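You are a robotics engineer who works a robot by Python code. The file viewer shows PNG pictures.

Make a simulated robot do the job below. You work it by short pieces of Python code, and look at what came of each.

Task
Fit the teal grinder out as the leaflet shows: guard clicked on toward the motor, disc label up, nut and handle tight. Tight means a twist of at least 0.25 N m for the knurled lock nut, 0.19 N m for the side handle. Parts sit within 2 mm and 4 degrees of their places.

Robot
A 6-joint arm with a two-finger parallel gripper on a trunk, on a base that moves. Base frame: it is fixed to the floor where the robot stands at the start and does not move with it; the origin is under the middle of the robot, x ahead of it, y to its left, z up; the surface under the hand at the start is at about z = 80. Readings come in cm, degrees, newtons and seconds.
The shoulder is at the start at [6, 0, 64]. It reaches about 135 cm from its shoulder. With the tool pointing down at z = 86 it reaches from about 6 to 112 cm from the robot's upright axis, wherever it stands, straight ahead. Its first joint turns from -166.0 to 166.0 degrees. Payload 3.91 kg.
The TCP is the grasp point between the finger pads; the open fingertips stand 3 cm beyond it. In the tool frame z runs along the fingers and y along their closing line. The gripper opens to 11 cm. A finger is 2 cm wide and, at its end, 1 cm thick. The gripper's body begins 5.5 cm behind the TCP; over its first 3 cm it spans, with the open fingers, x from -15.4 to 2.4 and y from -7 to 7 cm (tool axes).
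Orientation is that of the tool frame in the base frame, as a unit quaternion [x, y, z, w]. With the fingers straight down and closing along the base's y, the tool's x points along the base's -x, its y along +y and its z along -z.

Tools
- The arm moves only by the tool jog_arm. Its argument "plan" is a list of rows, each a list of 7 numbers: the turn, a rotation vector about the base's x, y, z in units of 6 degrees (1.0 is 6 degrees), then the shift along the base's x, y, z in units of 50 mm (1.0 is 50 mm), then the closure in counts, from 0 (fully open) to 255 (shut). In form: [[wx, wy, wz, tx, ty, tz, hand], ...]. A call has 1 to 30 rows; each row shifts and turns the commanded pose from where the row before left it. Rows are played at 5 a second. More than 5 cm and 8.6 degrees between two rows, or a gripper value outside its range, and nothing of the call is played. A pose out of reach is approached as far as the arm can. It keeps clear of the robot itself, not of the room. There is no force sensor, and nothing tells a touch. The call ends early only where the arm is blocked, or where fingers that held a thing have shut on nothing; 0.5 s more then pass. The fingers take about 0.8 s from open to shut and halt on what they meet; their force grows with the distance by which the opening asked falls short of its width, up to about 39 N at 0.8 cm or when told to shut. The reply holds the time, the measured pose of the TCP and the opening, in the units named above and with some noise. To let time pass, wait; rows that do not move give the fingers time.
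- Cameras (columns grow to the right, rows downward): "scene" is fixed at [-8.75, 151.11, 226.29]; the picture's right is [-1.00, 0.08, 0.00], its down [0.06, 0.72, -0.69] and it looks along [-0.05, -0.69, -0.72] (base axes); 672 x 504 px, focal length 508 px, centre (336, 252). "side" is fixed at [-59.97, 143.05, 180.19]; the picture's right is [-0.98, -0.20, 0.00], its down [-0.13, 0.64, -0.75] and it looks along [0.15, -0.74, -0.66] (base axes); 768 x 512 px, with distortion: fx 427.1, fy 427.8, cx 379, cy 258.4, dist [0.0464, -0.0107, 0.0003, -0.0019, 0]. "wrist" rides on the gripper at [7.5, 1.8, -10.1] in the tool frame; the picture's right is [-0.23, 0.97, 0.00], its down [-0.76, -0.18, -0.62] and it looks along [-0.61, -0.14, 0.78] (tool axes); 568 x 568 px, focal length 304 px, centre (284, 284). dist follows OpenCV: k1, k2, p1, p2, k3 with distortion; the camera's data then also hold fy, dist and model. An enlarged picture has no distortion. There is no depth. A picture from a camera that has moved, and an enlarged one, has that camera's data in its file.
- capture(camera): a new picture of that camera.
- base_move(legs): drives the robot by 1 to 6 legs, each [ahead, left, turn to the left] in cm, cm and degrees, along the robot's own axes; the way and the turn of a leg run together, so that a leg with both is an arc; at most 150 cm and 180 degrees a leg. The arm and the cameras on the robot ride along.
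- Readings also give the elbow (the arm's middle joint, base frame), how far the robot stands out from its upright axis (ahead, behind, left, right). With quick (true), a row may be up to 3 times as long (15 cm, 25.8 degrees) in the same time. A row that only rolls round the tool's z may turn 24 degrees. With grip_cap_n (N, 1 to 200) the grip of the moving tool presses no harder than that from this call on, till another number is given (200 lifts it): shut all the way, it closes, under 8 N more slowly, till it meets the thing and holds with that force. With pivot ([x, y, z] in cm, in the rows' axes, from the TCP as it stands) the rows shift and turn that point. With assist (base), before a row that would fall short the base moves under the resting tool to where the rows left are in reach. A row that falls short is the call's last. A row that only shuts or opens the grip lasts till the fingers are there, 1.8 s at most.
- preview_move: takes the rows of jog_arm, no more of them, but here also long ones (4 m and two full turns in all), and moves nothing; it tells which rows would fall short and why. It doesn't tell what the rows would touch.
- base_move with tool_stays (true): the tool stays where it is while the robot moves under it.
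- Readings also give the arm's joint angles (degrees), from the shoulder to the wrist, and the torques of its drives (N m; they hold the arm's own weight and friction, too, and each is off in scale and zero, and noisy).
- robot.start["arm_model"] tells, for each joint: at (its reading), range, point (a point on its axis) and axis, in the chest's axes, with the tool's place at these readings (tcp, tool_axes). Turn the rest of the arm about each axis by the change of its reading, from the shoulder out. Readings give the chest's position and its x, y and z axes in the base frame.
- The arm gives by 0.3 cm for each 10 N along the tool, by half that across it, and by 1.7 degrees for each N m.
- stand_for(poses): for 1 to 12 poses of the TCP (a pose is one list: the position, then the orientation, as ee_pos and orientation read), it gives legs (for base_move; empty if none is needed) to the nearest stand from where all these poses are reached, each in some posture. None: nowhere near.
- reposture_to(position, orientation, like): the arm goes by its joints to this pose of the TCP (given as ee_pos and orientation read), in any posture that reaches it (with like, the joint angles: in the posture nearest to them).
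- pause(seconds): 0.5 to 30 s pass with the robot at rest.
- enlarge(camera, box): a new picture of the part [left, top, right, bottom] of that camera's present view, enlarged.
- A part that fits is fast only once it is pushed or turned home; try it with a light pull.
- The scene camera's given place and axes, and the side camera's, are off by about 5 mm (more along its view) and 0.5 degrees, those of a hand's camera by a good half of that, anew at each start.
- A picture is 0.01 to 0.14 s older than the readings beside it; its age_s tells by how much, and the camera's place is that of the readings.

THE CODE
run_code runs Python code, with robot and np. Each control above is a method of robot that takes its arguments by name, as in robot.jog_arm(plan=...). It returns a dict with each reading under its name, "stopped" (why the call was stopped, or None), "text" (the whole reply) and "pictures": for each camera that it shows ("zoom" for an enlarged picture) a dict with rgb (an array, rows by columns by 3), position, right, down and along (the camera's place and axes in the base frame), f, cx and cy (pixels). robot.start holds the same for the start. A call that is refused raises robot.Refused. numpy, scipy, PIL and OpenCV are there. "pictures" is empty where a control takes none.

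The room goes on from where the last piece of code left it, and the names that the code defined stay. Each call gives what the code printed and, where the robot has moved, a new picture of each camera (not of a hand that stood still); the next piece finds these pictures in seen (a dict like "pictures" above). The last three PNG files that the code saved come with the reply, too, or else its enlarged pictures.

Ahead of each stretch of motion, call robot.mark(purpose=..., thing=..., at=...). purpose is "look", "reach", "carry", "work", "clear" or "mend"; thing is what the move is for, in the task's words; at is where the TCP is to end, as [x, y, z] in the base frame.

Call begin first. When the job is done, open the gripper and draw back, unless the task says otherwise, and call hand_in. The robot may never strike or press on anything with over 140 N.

Request:
begin()

```text
The code runs in /workdir/runs/start0.
t: 0.0
ee_pos: [38.68, -45.23, 111.79]
orientation: [0.0, 1.0, 0.0, -0.001]
finger_gap: 10.98
joint angles: [54.2, -3.2, 0.0, 88.6, 0.0, 94.6, -54.2]
joint torques: [-1.92, -15.99, 2.2, -20.58, 0.33, -0.21, -0.27]
elbow: [6.76, -1.0, 123.16]
robot x, y, heading: [0.51, 0.19, 0.1]
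stands out: [54.3, 30.5, 30.5, 52.2]
chest position: [6.12, -0.12, 63.95]
chest axes: [[1.0, 0.0, -0.002], [0.0, 1.0, 0.0014], [0.002, -0.0014, 1.0]]
at 0 s; pictures: scene, wrist, side
```

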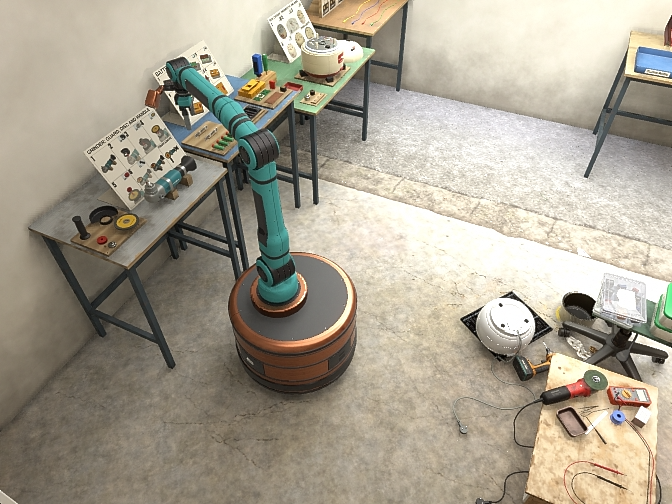

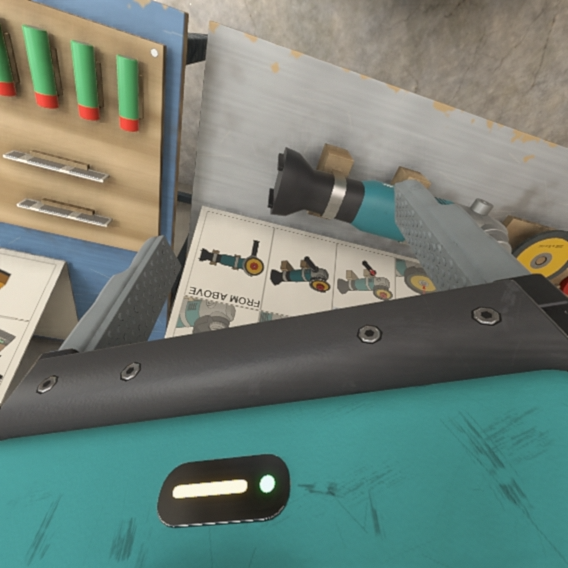

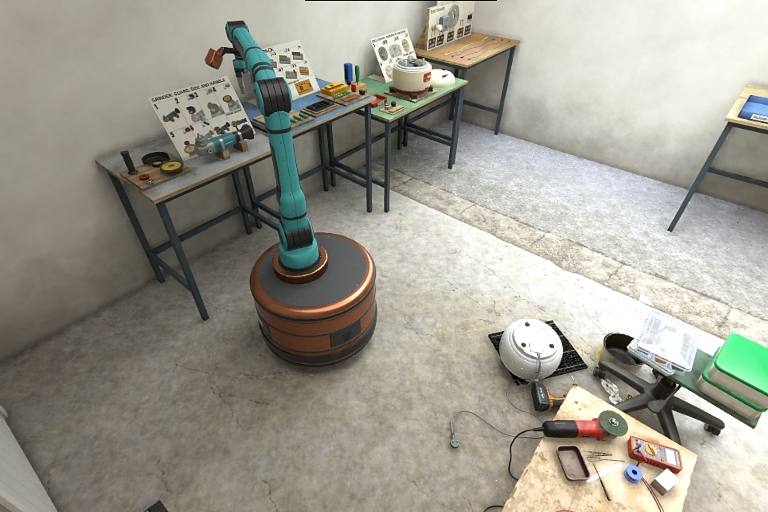

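```python
from PIL import Image
import json
def sv(p,name):
    Image.fromarray(p['rgb']).save(name)
print(robot.start.keys())
print(robot.start['arm_model'])
print(robot.start['text'])
Z={}
r=robot.enlarge(camera='scene',box=[80,100,200,220]); Z['s_leaf']=r['pictures']['zoom']; sv(Z['s_leaf'],'a.png')
print({k:(v if k!='rgb' else v.shape) for k,v in Z['s_leaf'].items()})
r=robot.enlarge(camera='side',box=[142,65,262,175]); Z['d_leaf']=r['pictures']['zoom']; sv(Z['d_leaf'],'b.png')
r=robot.enlarge(camera='scene',box=[60,180,160,270]); Z['s_parts']=r['pictures']['zoom']; sv(Z['s_parts'],'c.png')
```

```text
dict_keys(['stopped', 'text', 't', 'ee_pos', 'orientation', 'finger_gap', 'joint angles', 'joint torques', 'elbow', 'robot x, y, heading', 'stands out', 'chest position', 'chest axes', 'pictures', 'arm_model'])
{'at': [54.23, -3.24, 0.0, 88.56, 0.03, 94.62, -54.23], 'range': [[-164.0, 164.0], [-84.0, 118.0], [0.0, 0.0], [2.0, 147.0], [-164.0, 164.0], [-115.0, 115.0], [-172.0, 172.0]], 'point': [[-0.1, 0.07, -14.94], [-0.13, 0.09, 0.06], [-0.75, 0.93, 17.82], [0.49, -0.85, 59.51], [10.46, -14.7, 65.59], [32.13, -44.78, 68.71], [32.15, -44.8, 61.71]], 'axis': [[0.002, -0.0014, -1.0], [0.8114, 0.5845, 0.0008], [0.0, 0.0, 0.0], [0.8114, 0.5845, 0.0008], [0.5824, -0.8086, 0.0839], [0.8114, 0.5845, 0.0012], [0.0029, -0.002, -1.0]], 'slides': [False, False, False, False, False, False, False], 'tcp': [32.19, -44.82, 48.21], 'tool_axes': [[-1.0, 0.0, -0.0029], [0.0, 1.0, -0.002], [0.0029, -0.002, -1.0]]}
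t: 0.0
ee_pos: [38.68, -45.23, 111.79]
orientation: [0.0, 1.0, 0.0, -0.001]
finger_gap: 10.98
joint angles: [54.2, -3.2, 0.0, 88.6, 0.0, 94.6, -54.2]
joint torques: [-1.92, -15.99, 2.2, -20.58, 0.33, -0.21, -0.27]
elbow: [6.76, -1.0, 123.16]
robot x, y, heading: [0.51, 0.19, 0.1]
stands out: [54.3, 30.5, 30.5, 52.2]
chest position: [6.12, -0.12, 63.95]
chest axes: [[1.0, 0.0, -0.002], [0.0, 1.0, 0.0014], [0.002, -0.0014, 1.0]]
{'position': array([ -8.75, 151.11, 226.29]), 'right': array([-0.997 ,  0.0777,  0.    ]), 'down': array([ 0.056 ,  0.7189, -0.6928]), 'along': array([-0.0538, -0.6908, -0.7211]), 'f': 2135.1, 'cx': 1159.2, 'cy': 638.4, 'age_s': 0.032, 'rgb': (504, 672, 3)}
at 0 s; pictures: a.png, b.png, c.png
```

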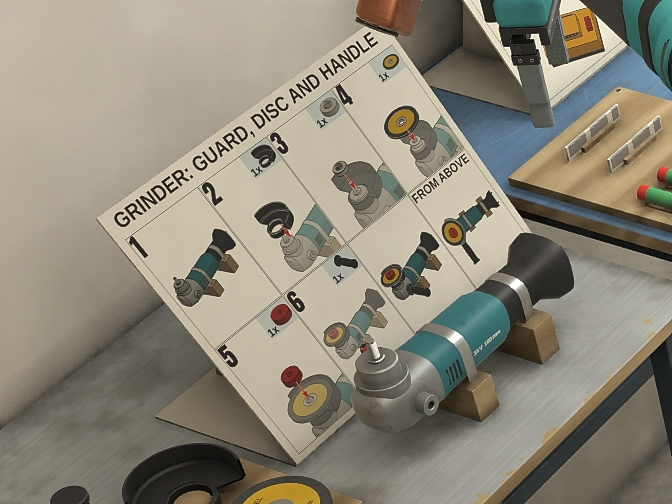

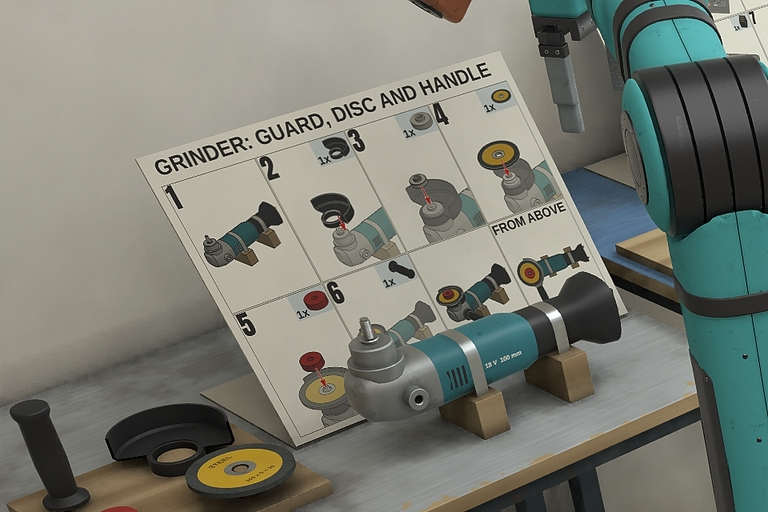

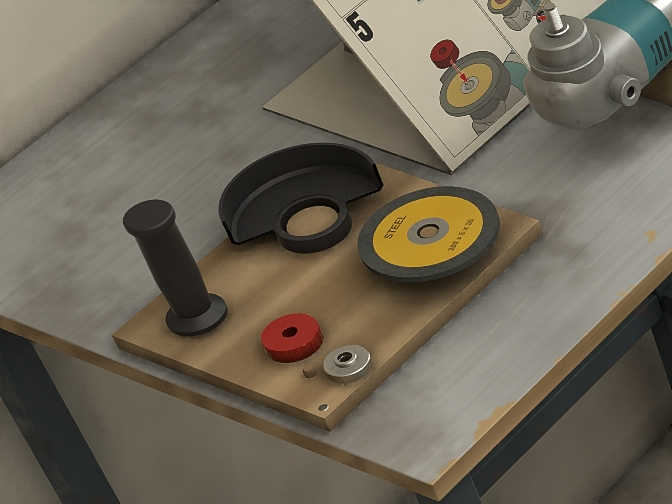

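```python
def zoom(cam,box,name=None,up=1):
    r=robot.enlarge(camera=cam,box=[float(b) for b in box]); p=r['pictures']['zoom']
    if name:
        im=Image.fromarray(p['rgb'])
        if up!=1: im=im.resize((int(im.width*up),int(im.height*up)),Image.LANCZOS)
        im.save(name)
    return p
p=zoom('scene',[105,105,175,165],'a.png',2); print(p['f'],p['rgb'].shape)
p=zoom('scene',[115,140,185,200],'b.png',2)
p=zoom('wrist',[170,200,370,340],'c.png',2); print(p['f'],p['rgb'].shape)
```

```text
4270.2 (504, 672, 3)
864.7 (568, 568, 3)
at 0 s; pictures: a.png, b.png, c.png
```

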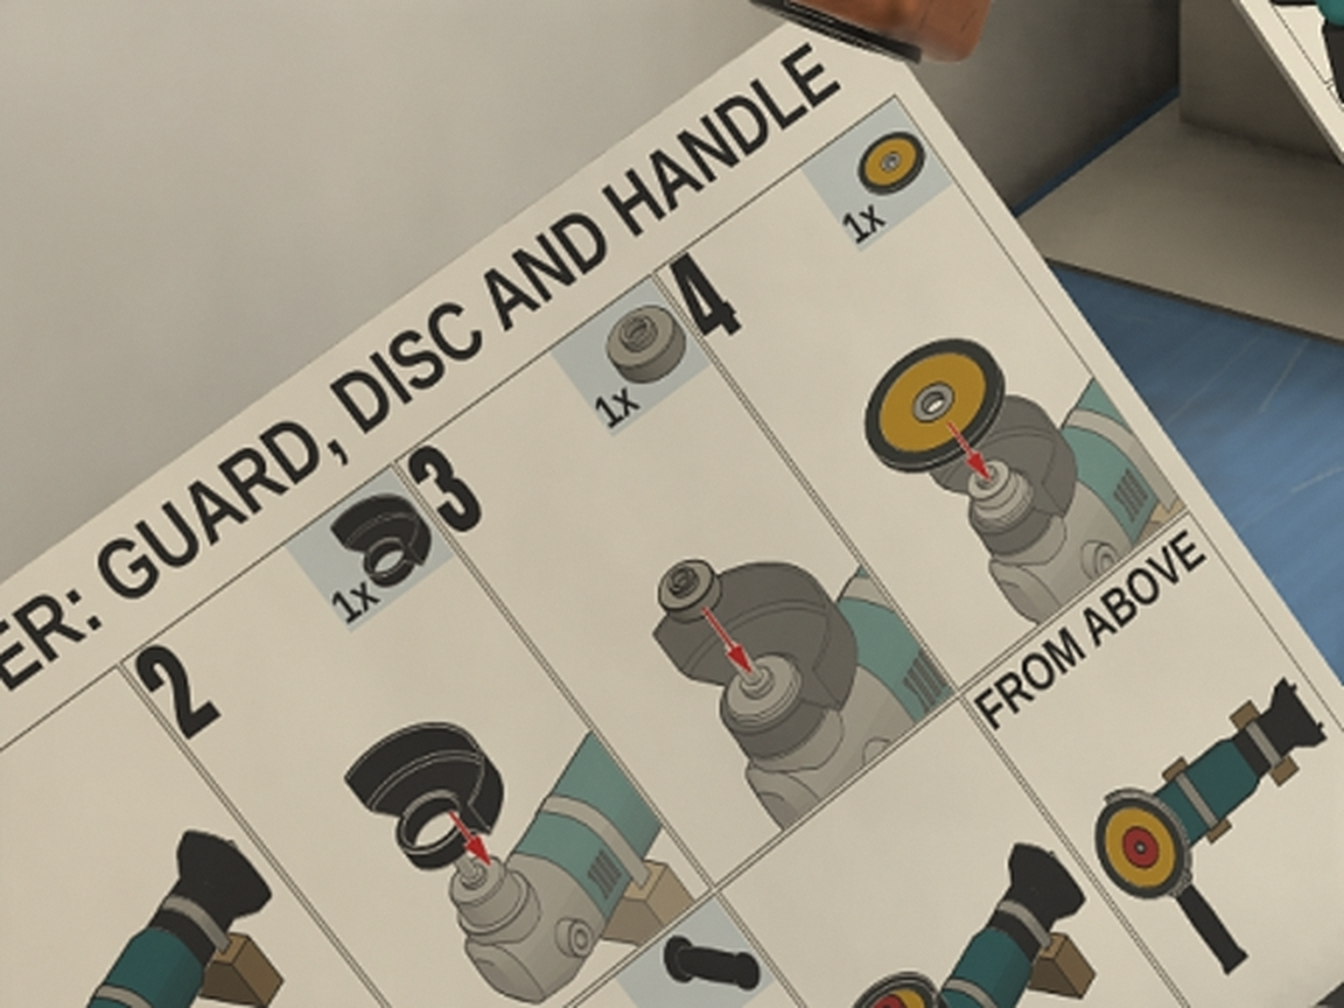

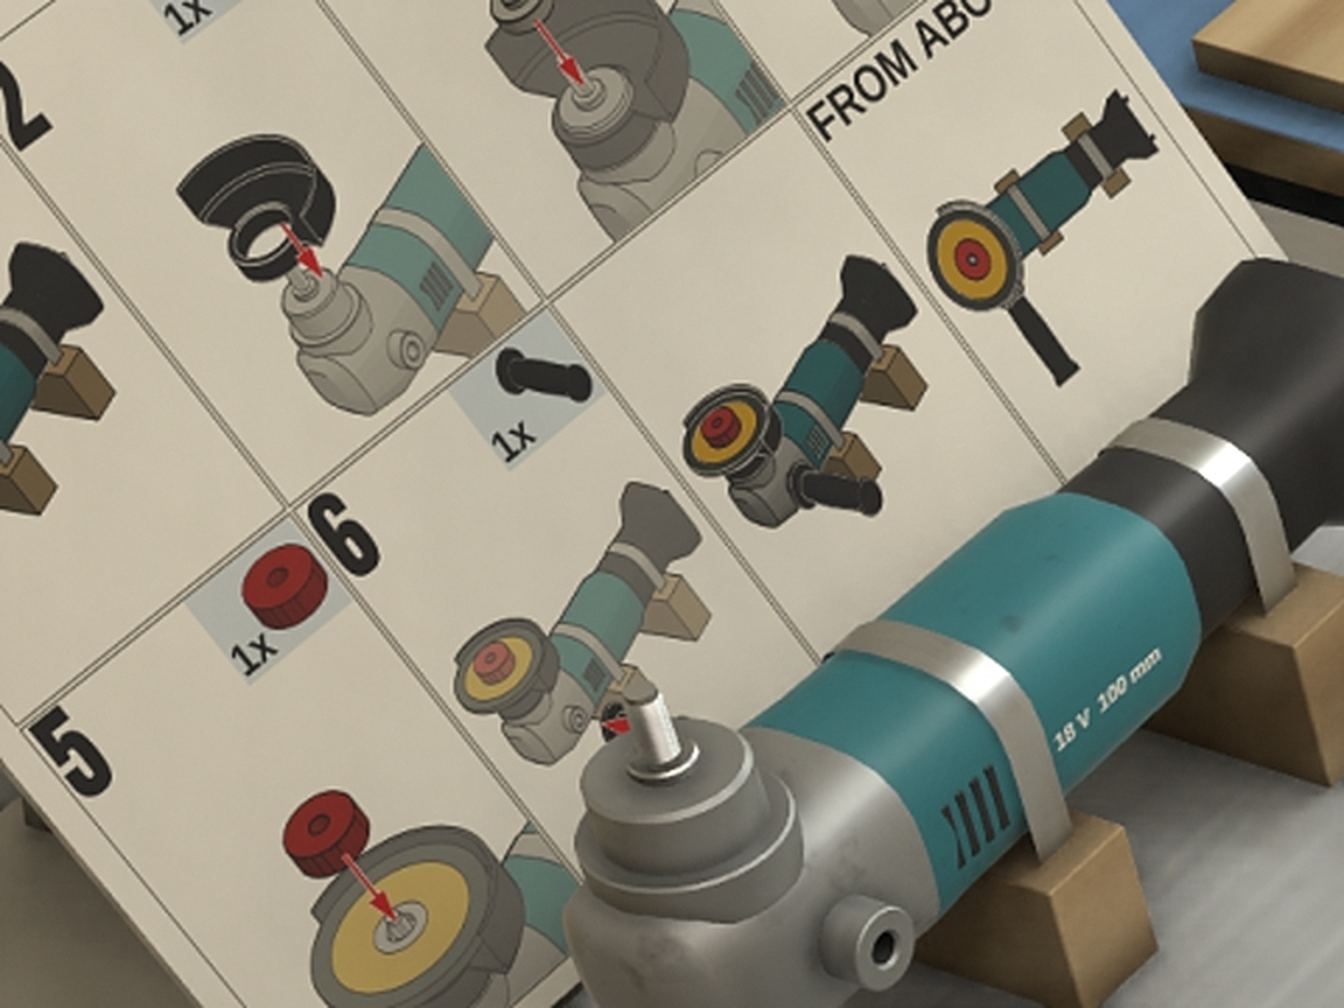

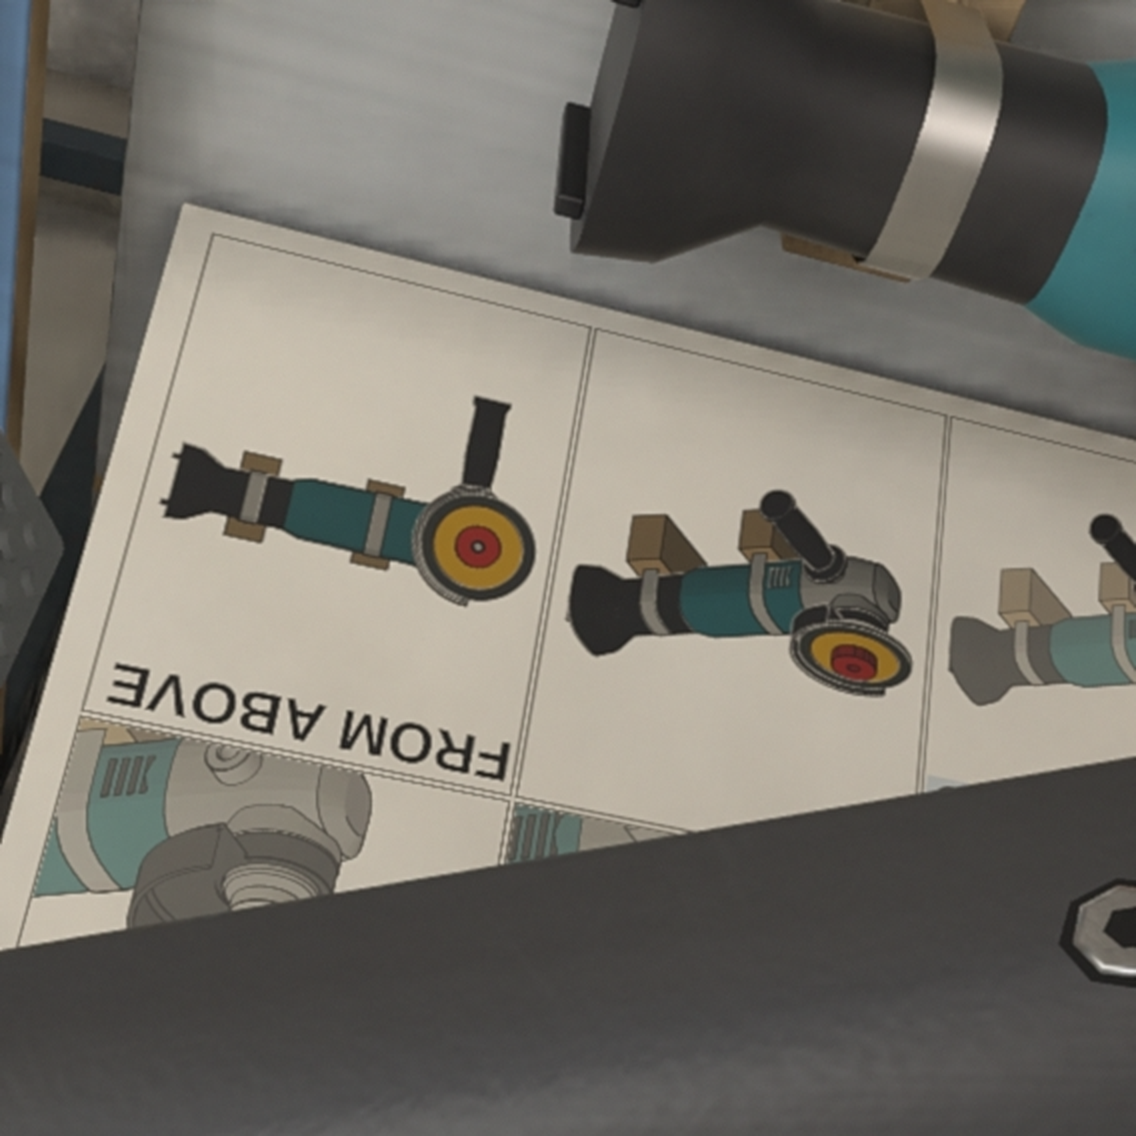

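```python
Z['s_grip']=zoom('scene',[135,50,225,130],'a.png',1.5)
Z['d_grip']=zoom('side',[195,15,285,105],'b.png',1.5)
Z['w_head']=zoom('wrist',[420,170,568,318],'c.png',1.5)
```

```text
at 0 s; pictures: a.png, b.png, c.png
```

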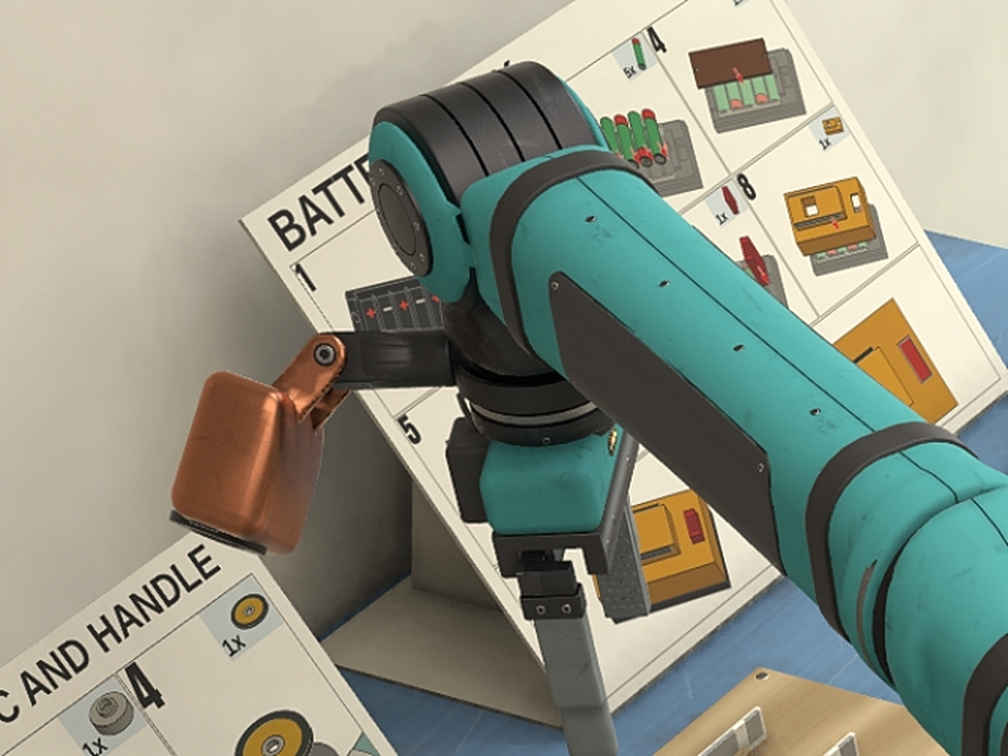

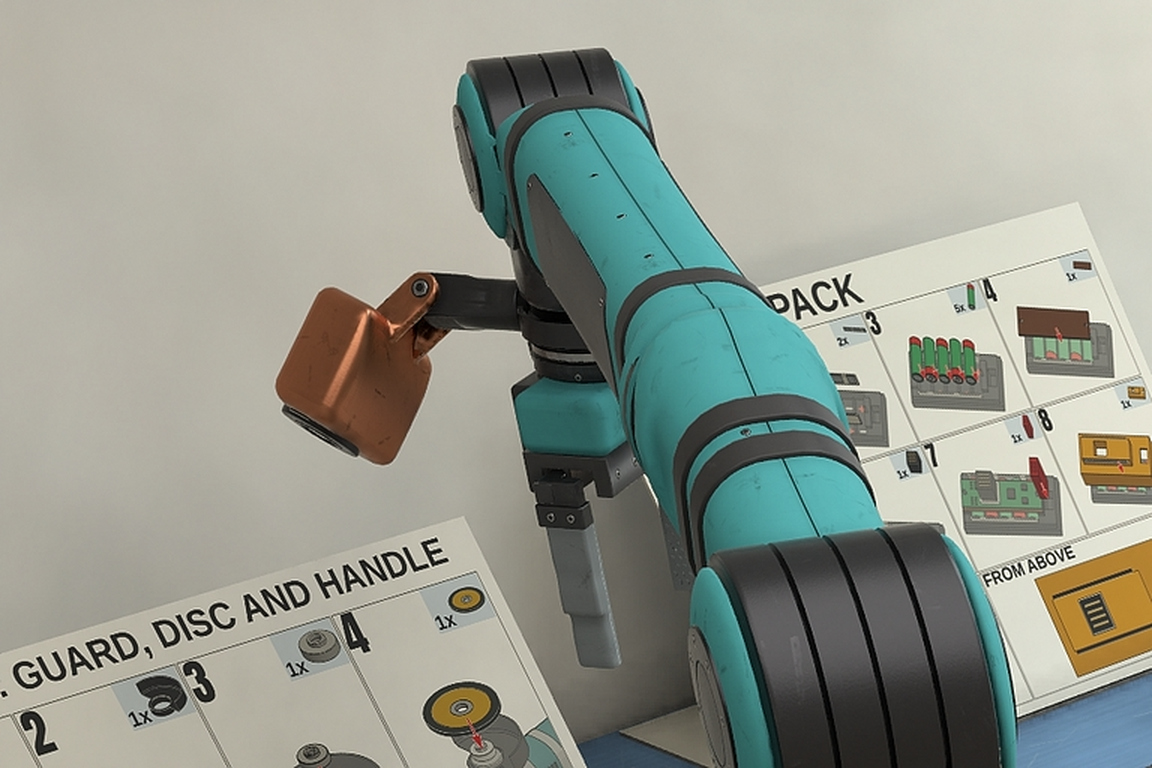

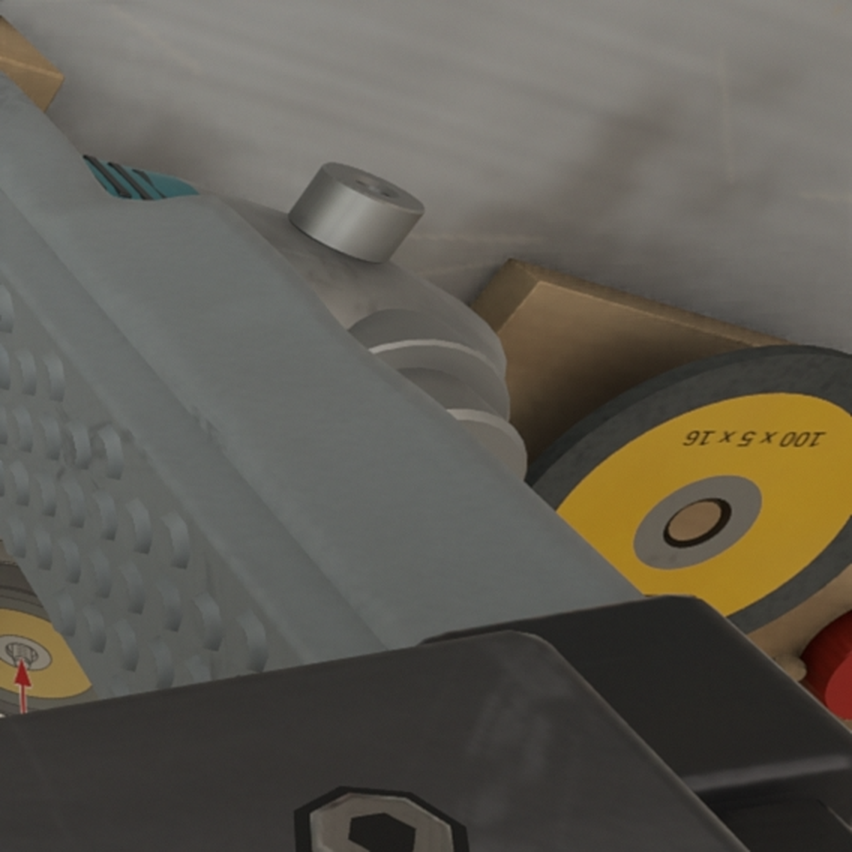

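```python
from scipy.spatial.transform import Rotation as Rot
from scipy.optimize import least_squares
import cv2
def ray(p,u,v):
    d=np.array(p['along'])+np.array(p['right'])*(u-p['cx'])/p['f']+np.array(p['down'])*(v-p['cy'])/p['f']
    return np.array(p['position'],float),d/np.linalg.norm(d)
def proj(p,X):
    X=np.asarray(X,float)-np.array(p['position'])
    z=X@np.array(p['along'])
    return np.stack([p['cx']+p['f']*(X@np.array(p['right']))/z,p['cy']+p['f']*(X@np.array(p['down']))/z],-1)
def tri(obs):
    A=np.zeros((3,3));b=np.zeros(3);rs=[]
    for p,u,v in obs:
        o,d=ray(p,u,v);M=np.eye(3)-np.outer(d,d);A+=M;b+=M@o;rs.append((o,M))
    X=np.linalg.solve(A,b)
    return X,[round(float(np.linalg.norm(M@(X-o))),2) for o,M in rs]
def onz(p,u,v,z):
    o,d=ray(p,u,v);return o+d*(z-o[2])/d[2]
np.set_printoptions(precision=2,suppress=True,linewidth=150)
Z['s_head']=zoom('scene',[130,150,205,206],'a.png',2)
Z['d_head']=zoom('side',[185,118,260,168],'b.png',2)
Z['d_parts']=zoom('side',[112,142,196,198],'c.png',2)
for k in ['s_head','d_head','d_parts']: print(k,Z[k]['f'],Z[k]['cx'],Z[k]['cy'])
```

```text
s_head 4554.9 1845.8 915.0
d_head 4389.8 1972.9 1428.3
d_parts 3938.3 2422.8 1058.3
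at 0 s; pictures: a.png, b.png, c.png
```

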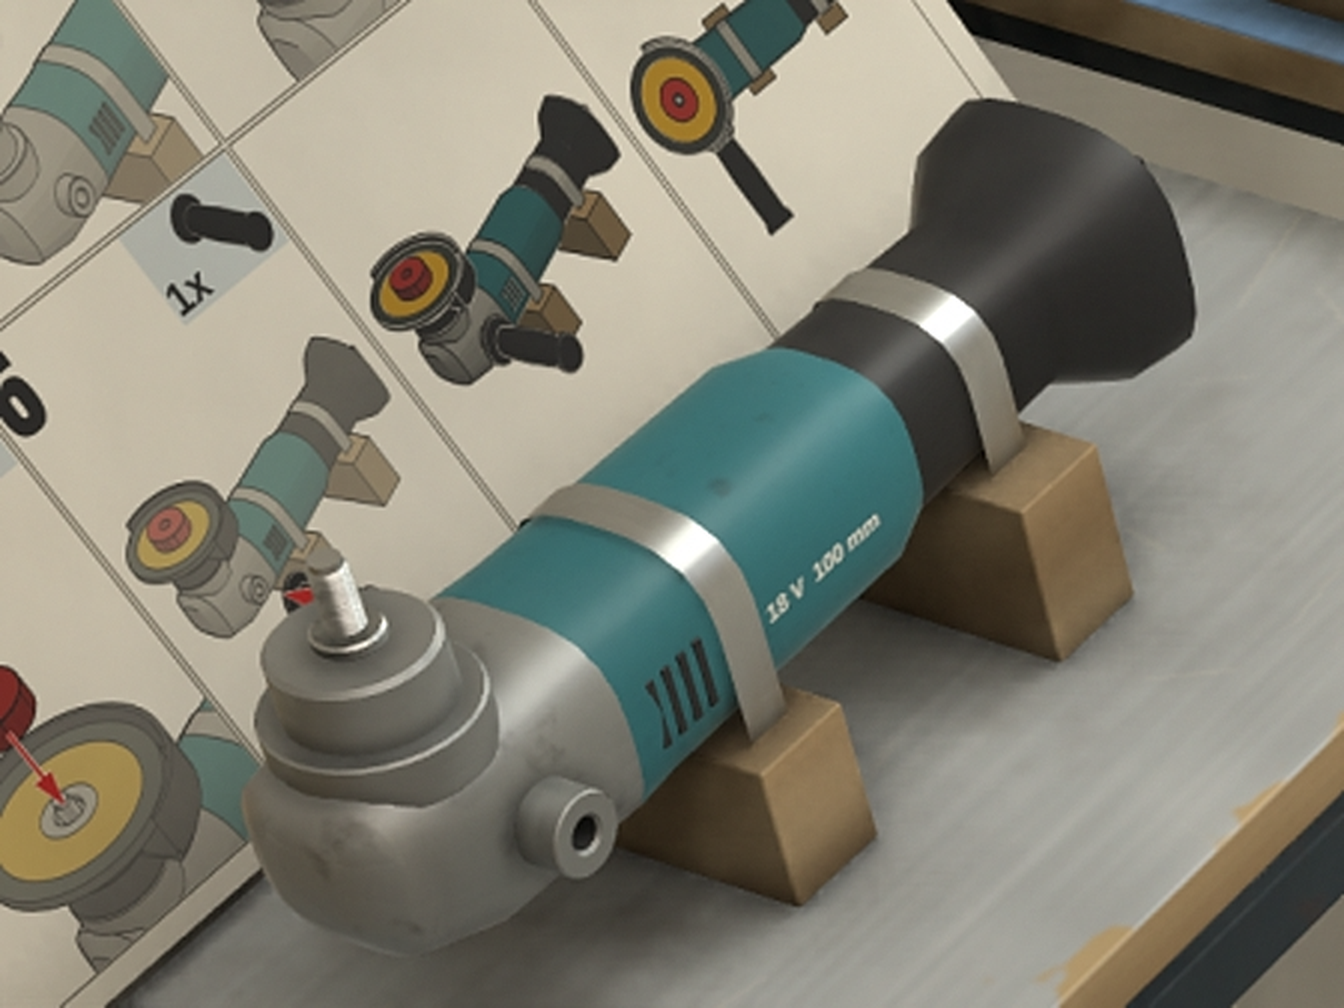

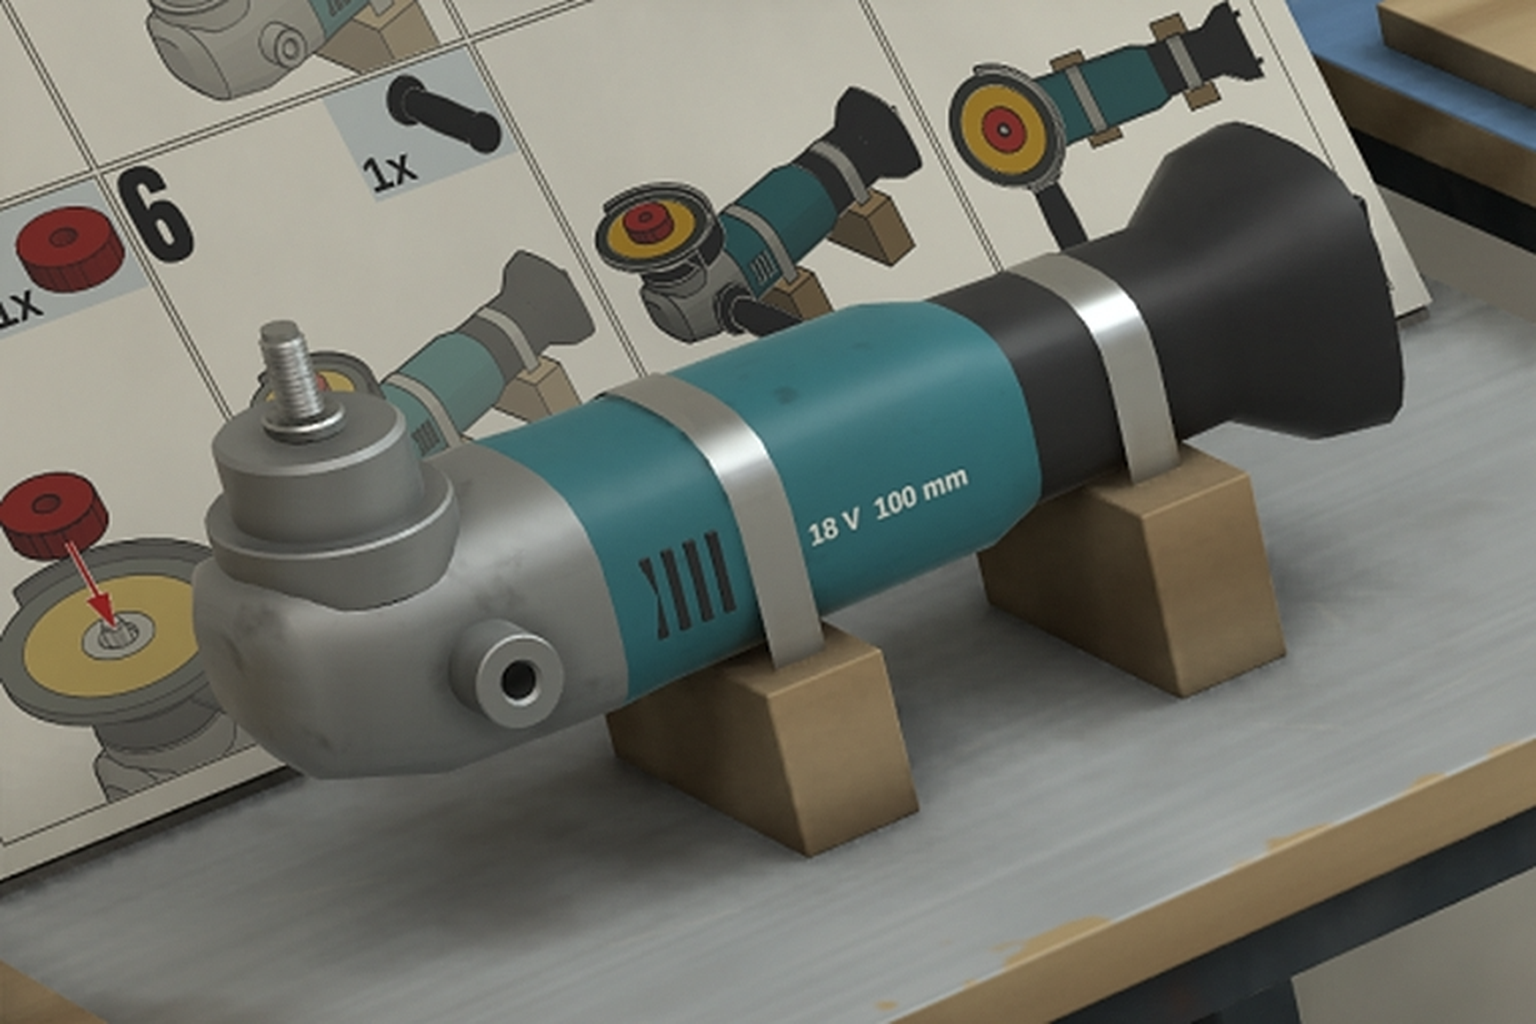

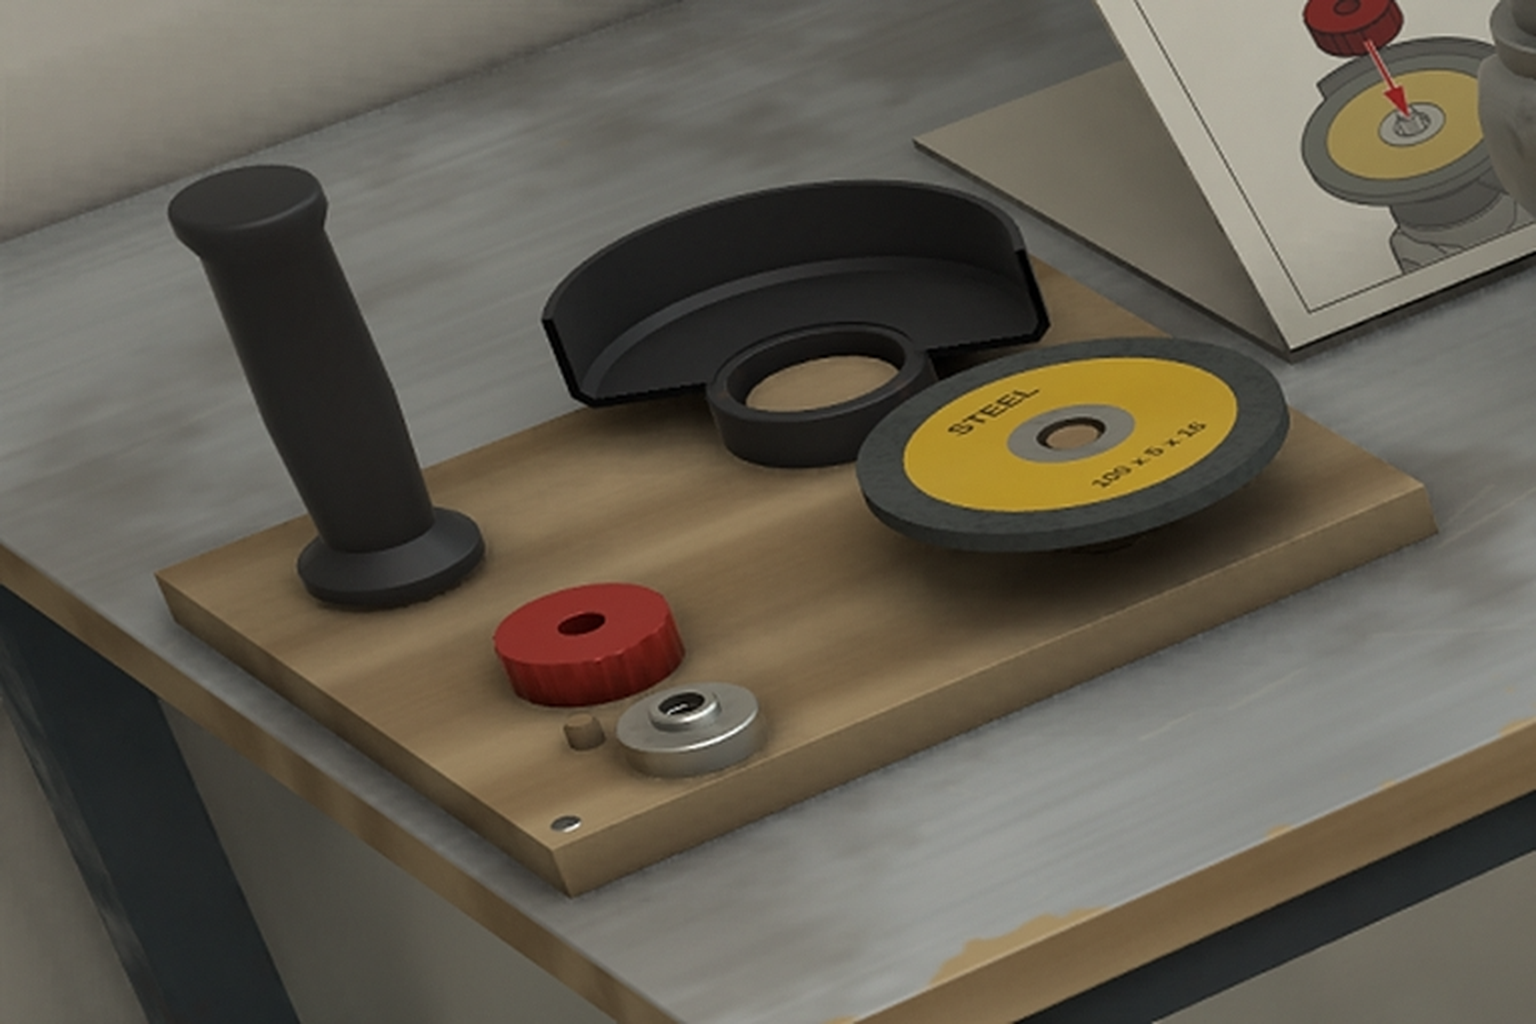

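```python
Z['s_parts2']=zoom('scene',[66,196,150,259],'a.png',2)
Z['w_gr']=zoom('wrist',[255,100,455,300],'b.png',2)
Z['w_gr2']=zoom('wrist',[388,130,568,310],'c.png',2)
```

```text
at 0 s; pictures: a.png, b.png, c.png
```

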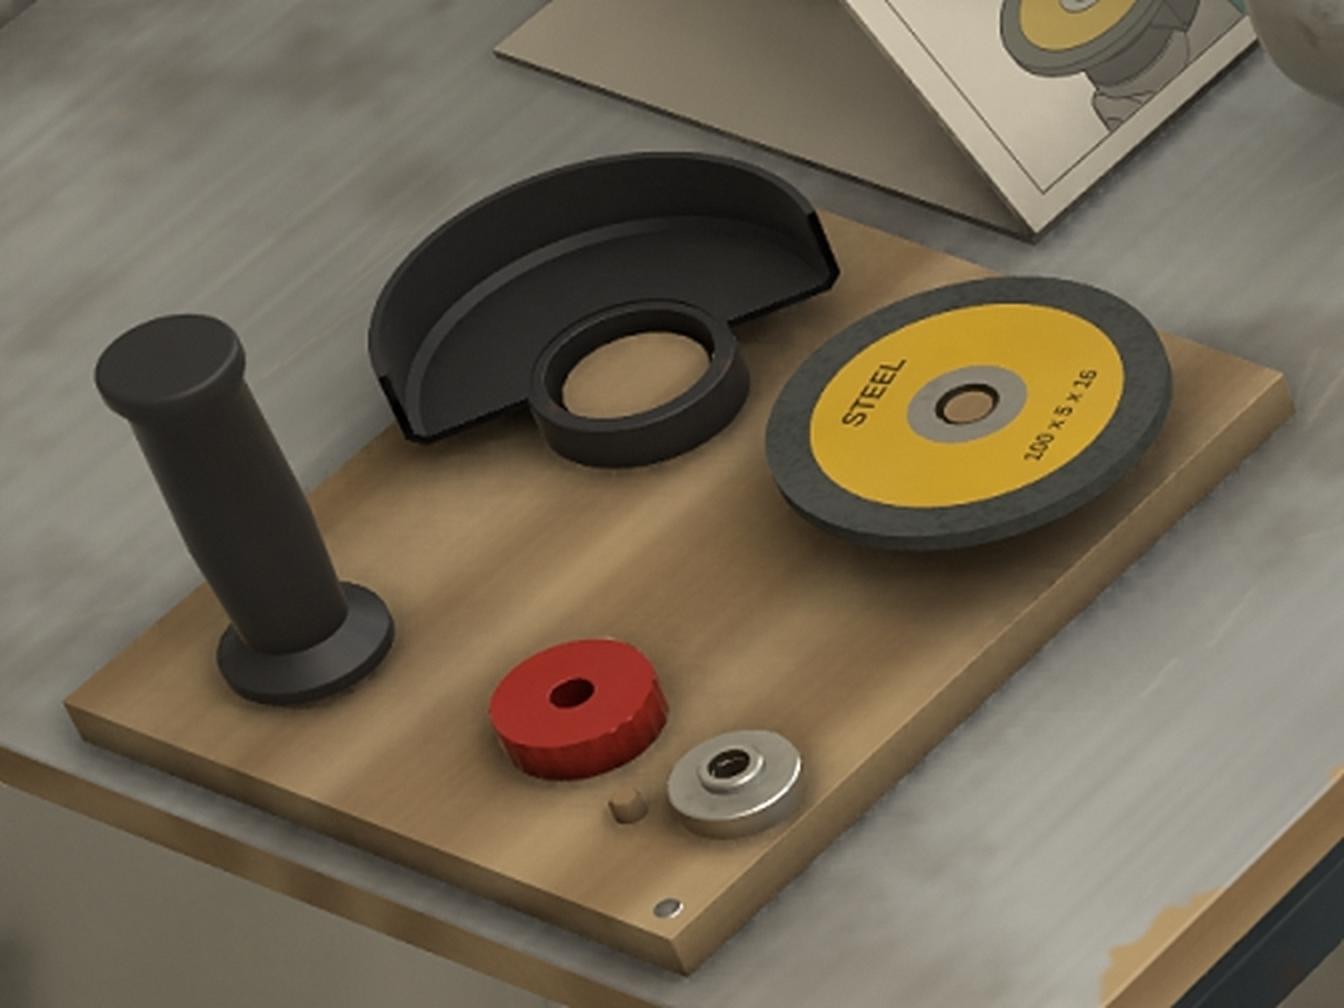

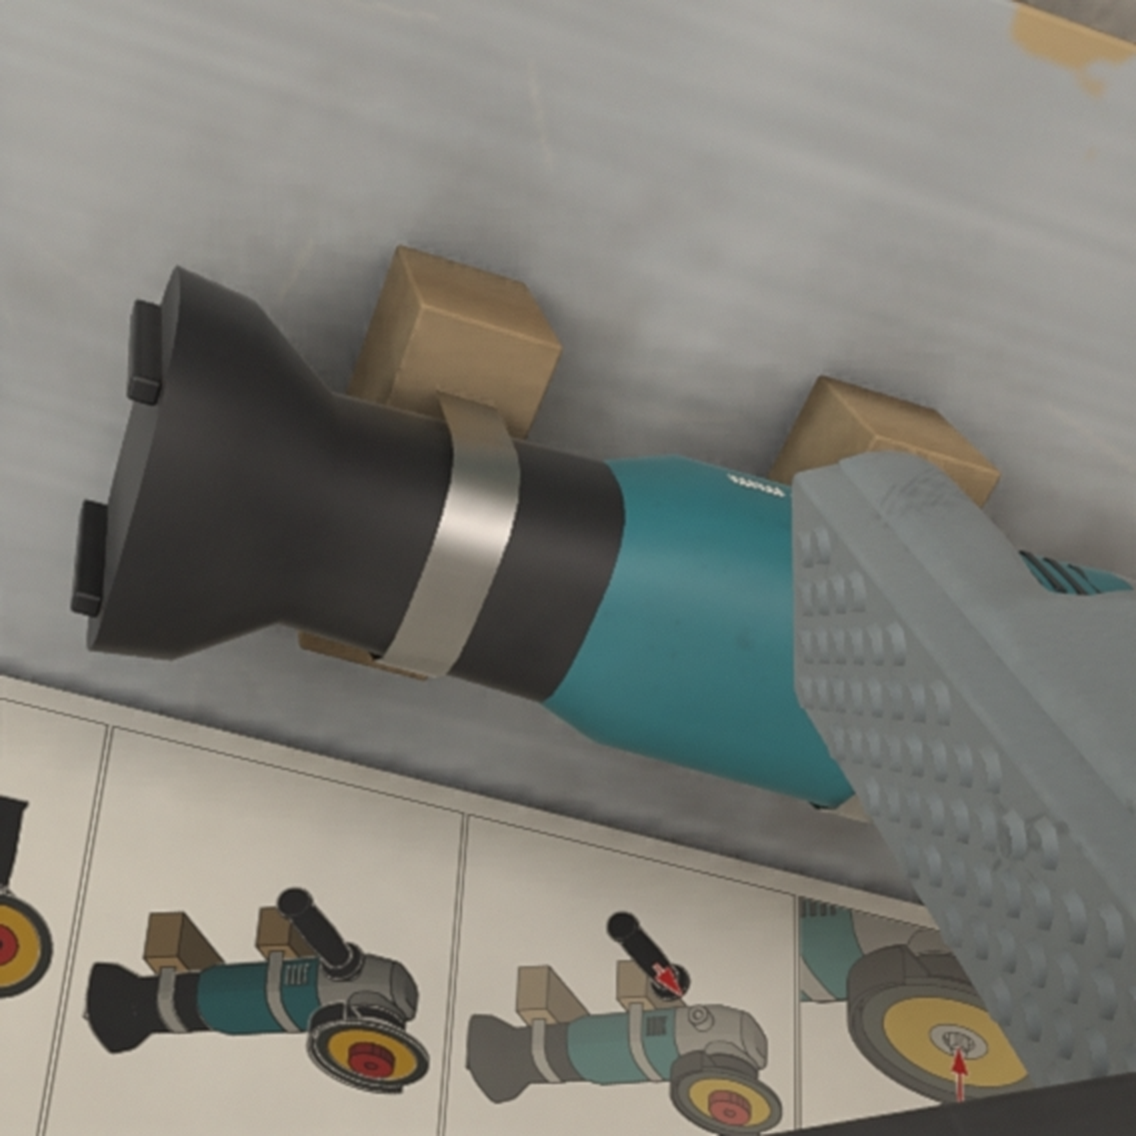

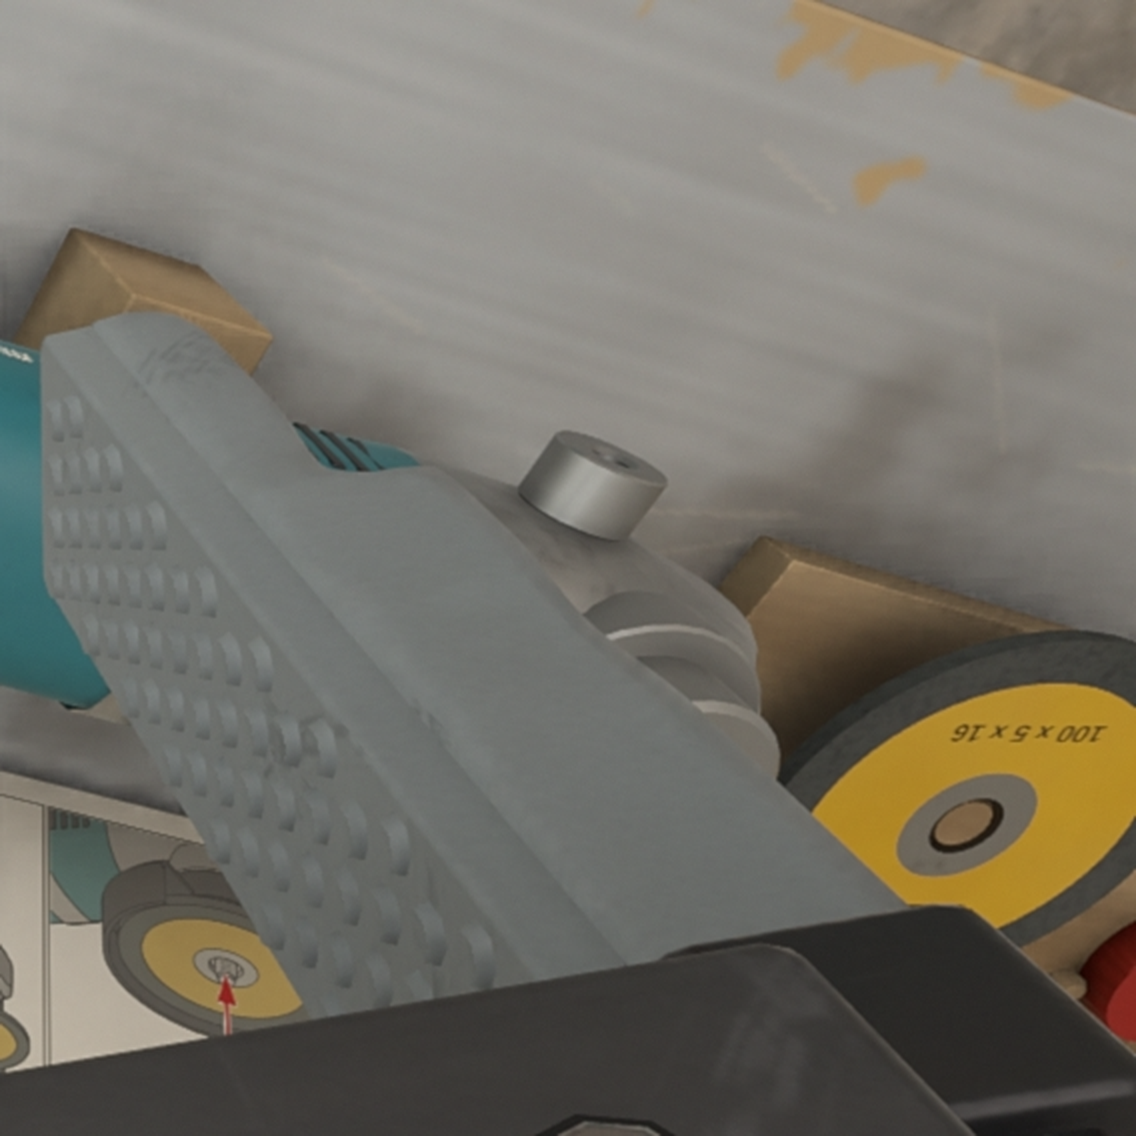

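```python
OBS=[]  # (cam, pic, name, u, v, sigma_px)
def add(cam,pic,pts,s=2,sig=1.0):
    for n,(u,v) in pts.items(): OBS.append((cam,pic,n,u/s,v/s,sig))
add('scene',Z['s_head'],dict(sp=(328,564),hole=(586,833),f1=(801,905),f2=(876,836),f3=(762,772),f4=(839,703),r1=(1059,660),r2=(1133,597),r3=(1021,513),r4=(1097,446)))
add('side',Z['d_head'],dict(sp=(280,330),hole=(520,679),f1=(810,856),f2=(918,809),f3=(769,696),f4=(880,650),r1=(1184,697),r2=(1285,655),r3=(1143,518),r4=(1248,476)))
add('wrist',Z['w_gr'],dict(r2=(400,246),r1=(523,283),r4=(422,304),r3=(561,347),f2=(822,376),f4=(878,438),f3=(999,474),f1=(935,410)))
add('wrist',Z['w_gr2'],dict(hole=(612,458),disc=(966,825),bRb=(764,537),bRt=(795,560)))
add('scene',Z['s_parts2'],dict(disc=(967,404),bNt=(671,941),bNb=(688,974),bRt=(1283,373),bRb=(1295,408),bLt=(65,703),bLb=(84,739),nut=(571,693),fl=(730,764),screw=(668,908),htop=(166,360),gL=(383,376),gR=(812,213),st=(495,52),lBL=(1035,234),gc=(633,363),peg=(622,797)))
add('side',Z['d_parts'],dict(disc=(1071,434),bNt=(555,851),bNb=(572,896),bRt=(1426,487),bRb=(1438,530),bLt=(156,573),bLb=(175,616),nut=(581,624),fl=(682,704),screw=(565,824),htop=(244,198),gL=(548,320),gR=(1020,251),st=(914,141),lBL=(1291,349),gc=(817,372),peg=(581,722)))
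add('scene',Z['s_leaf'],dict(lTL=(97,216)),s=1)
add('side',Z['d_leaf'],dict(lTL=(136,158)),s=1)
CAM={'scene':np.zeros(6),'side':np.zeros(6),'wrist':np.zeros(6)}
def cor(cam,p,d=None):
    d=CAM[cam] if d is None else d
    R=np.stack([p['right'],p['down'],p['along']],1).astype(float)
    U,_,Vt=np.linalg.svd(R);R=U@Vt
    R2=R@Rot.from_rotvec(np.radians(d[3:])).as_matrix()
    q=dict(p);q['position']=np.array(p['position'])+R@d[:3];q['right'],q['down'],q['along']=R2.T
    return q
PRI={'scene':np.array([.4,.4,1.0,.4,.4,.4]),'side':np.array([.4,.4,1.0,.4,.4,.4]),'wrist':np.array([.2,.2,.4,.2,.2,.2])}
def bundle():
    names=sorted({o[2] for o in OBS})
    X0=np.array([tri([(cor(o[0],o[1]),o[3],o[4]) for o in OBS if o[2]==n])[0] for n in names])
    cams=list(CAM)
    def f(x):
        D={c:x[6*i:6*i+6] for i,c in enumerate(cams)};X=x[18:].reshape(-1,3);r=[D[c]/PRI[c] for c in cams];cache={}
        for c,p,n,u,v,s in OBS:
            if id(p) not in cache: cache[id(p)]=cor(c,p,D[c])
            r.append((proj(cache[id(p)],X[names.index(n)])-[u,v])/s)
        return np.concatenate(r)
    s=least_squares(f,np.concatenate([CAM[c] for c in cams]+[X0.ravel()]))
    for i,c in enumerate(cams): CAM[c]=s.x[6*i:6*i+6]
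    print('rms',np.sqrt(np.mean(s.fun**2)),CAM)
    return dict(zip(names,s.x[18:].reshape(-1,3)))
P=bundle()
for n in P: print(n,P[n])
```

```text
rms 0.32647157899146284 {'scene': array([ 0.04,  0.02,  0.53,  0.32, -0.02, -0.13]), 'side': array([ 0.11, -0.13, -0.66,  0.2 ,  0.28,  0.04]), 'wrist': array([ 0.03,  0.01,  0.15, -0.05, -0.03,  0.11])}
bLb [87.49 -4.37 79.83]
bLt [87.57 -4.46 81.01]
bNb [70.3   5.12 79.66]
bNt [70.35  5.06 80.83]
bRb [ 59.1  -14.95  79.6 ]
bRt [ 59.08 -14.95  80.84]
disc [ 65.75 -11.23  83.6 ]
f1 [ 49.4  -28.32  79.49]
f2 [ 47.93 -30.99  79.46]
f3 [ 49.42 -28.35  83.66]
f4 [ 47.94 -31.02  83.64]
fl [69.62  0.25 82.13]
gL [ 80.39 -12.18  84.71]
gR [ 70.82 -17.89  84.68]
gc [ 75.46 -14.87  82.37]
hole [ 52.1  -22.83  86.52]
htop [81.86 -5.87 91.07]
lBL [ 67.23 -22.18  80.  ]
lTL [ 80.35 -29.68 106.09]
nut [74.19 -2.62 82.16]
peg [72.42  0.5  81.44]
r1 [ 44.2  -37.76  79.41]
r2 [ 42.73 -40.42  79.33]
r3 [ 44.22 -37.74  84.14]
r4 [ 42.7  -40.48  84.08]
screw [70.58  4.16 81.04]
sp [ 56.28 -23.64  94.23]
st [ 83.93 -31.41  79.72]
at 0 s; pictures: none, as the robot has not moved
```

```python
import time
t0=time.time()
r=robot.capture(camera='wrist'); print(r.keys(), r['text'], time.time()-t0)
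for i in range(6):
    r=robot.capture(camera='wrist'); p=r['pictures']['wrist']
    print(np.array2string(np.array(p['position']),precision=4),np.array2string(np.array(p['right']),precision=5),np.array2string(np.array(p['along']),precision=5),p['f'],p['age_s'], r.get('ee_pos'), r.get('t'))
print([m for m in dir(robot) if not m.startswith('_')])
r=robot.preview_move(plan=[[0,0,0,0,0,0,0]]); print(r)
```

```text
dict_keys(['stopped', 'text', 'taken', 'pictures']) taken 0.9339089393615723
[ 31.25 -43.42 122.1 ] [0.2277 0.9737 0.0015] [ 0.6056 -0.1404 -0.7833] 304.5 0.042 None None
[ 31.25 -43.42 122.1 ] [0.2277 0.9737 0.0015] [ 0.6056 -0.1404 -0.7833] 304.5 0.042 None None
[ 31.25 -43.42 122.1 ] [0.2277 0.9737 0.0015] [ 0.6056 -0.1404 -0.7833] 304.5 0.042 None None
[ 31.25 -43.42 122.1 ] [0.2277 0.9737 0.0015] [ 0.6056 -0.1404 -0.7833] 304.5 0.042 None None
[ 31.25 -43.42 122.1 ] [0.2277 0.9737 0.0015] [ 0.6056 -0.1404 -0.7833] 304.5 0.042 None None
[ 31.25 -43.42 122.1 ] [0.2277 0.9737 0.0015] [ 0.6056 -0.1404 -0.7833] 304.5 0.042 None None
['Refused', 'start']
{'stopped': None, 'text': 'every row is in reach', 'every row is in reach': '', 'pictures': {}}
at 0 s; pictures: scene, wrist, side
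```

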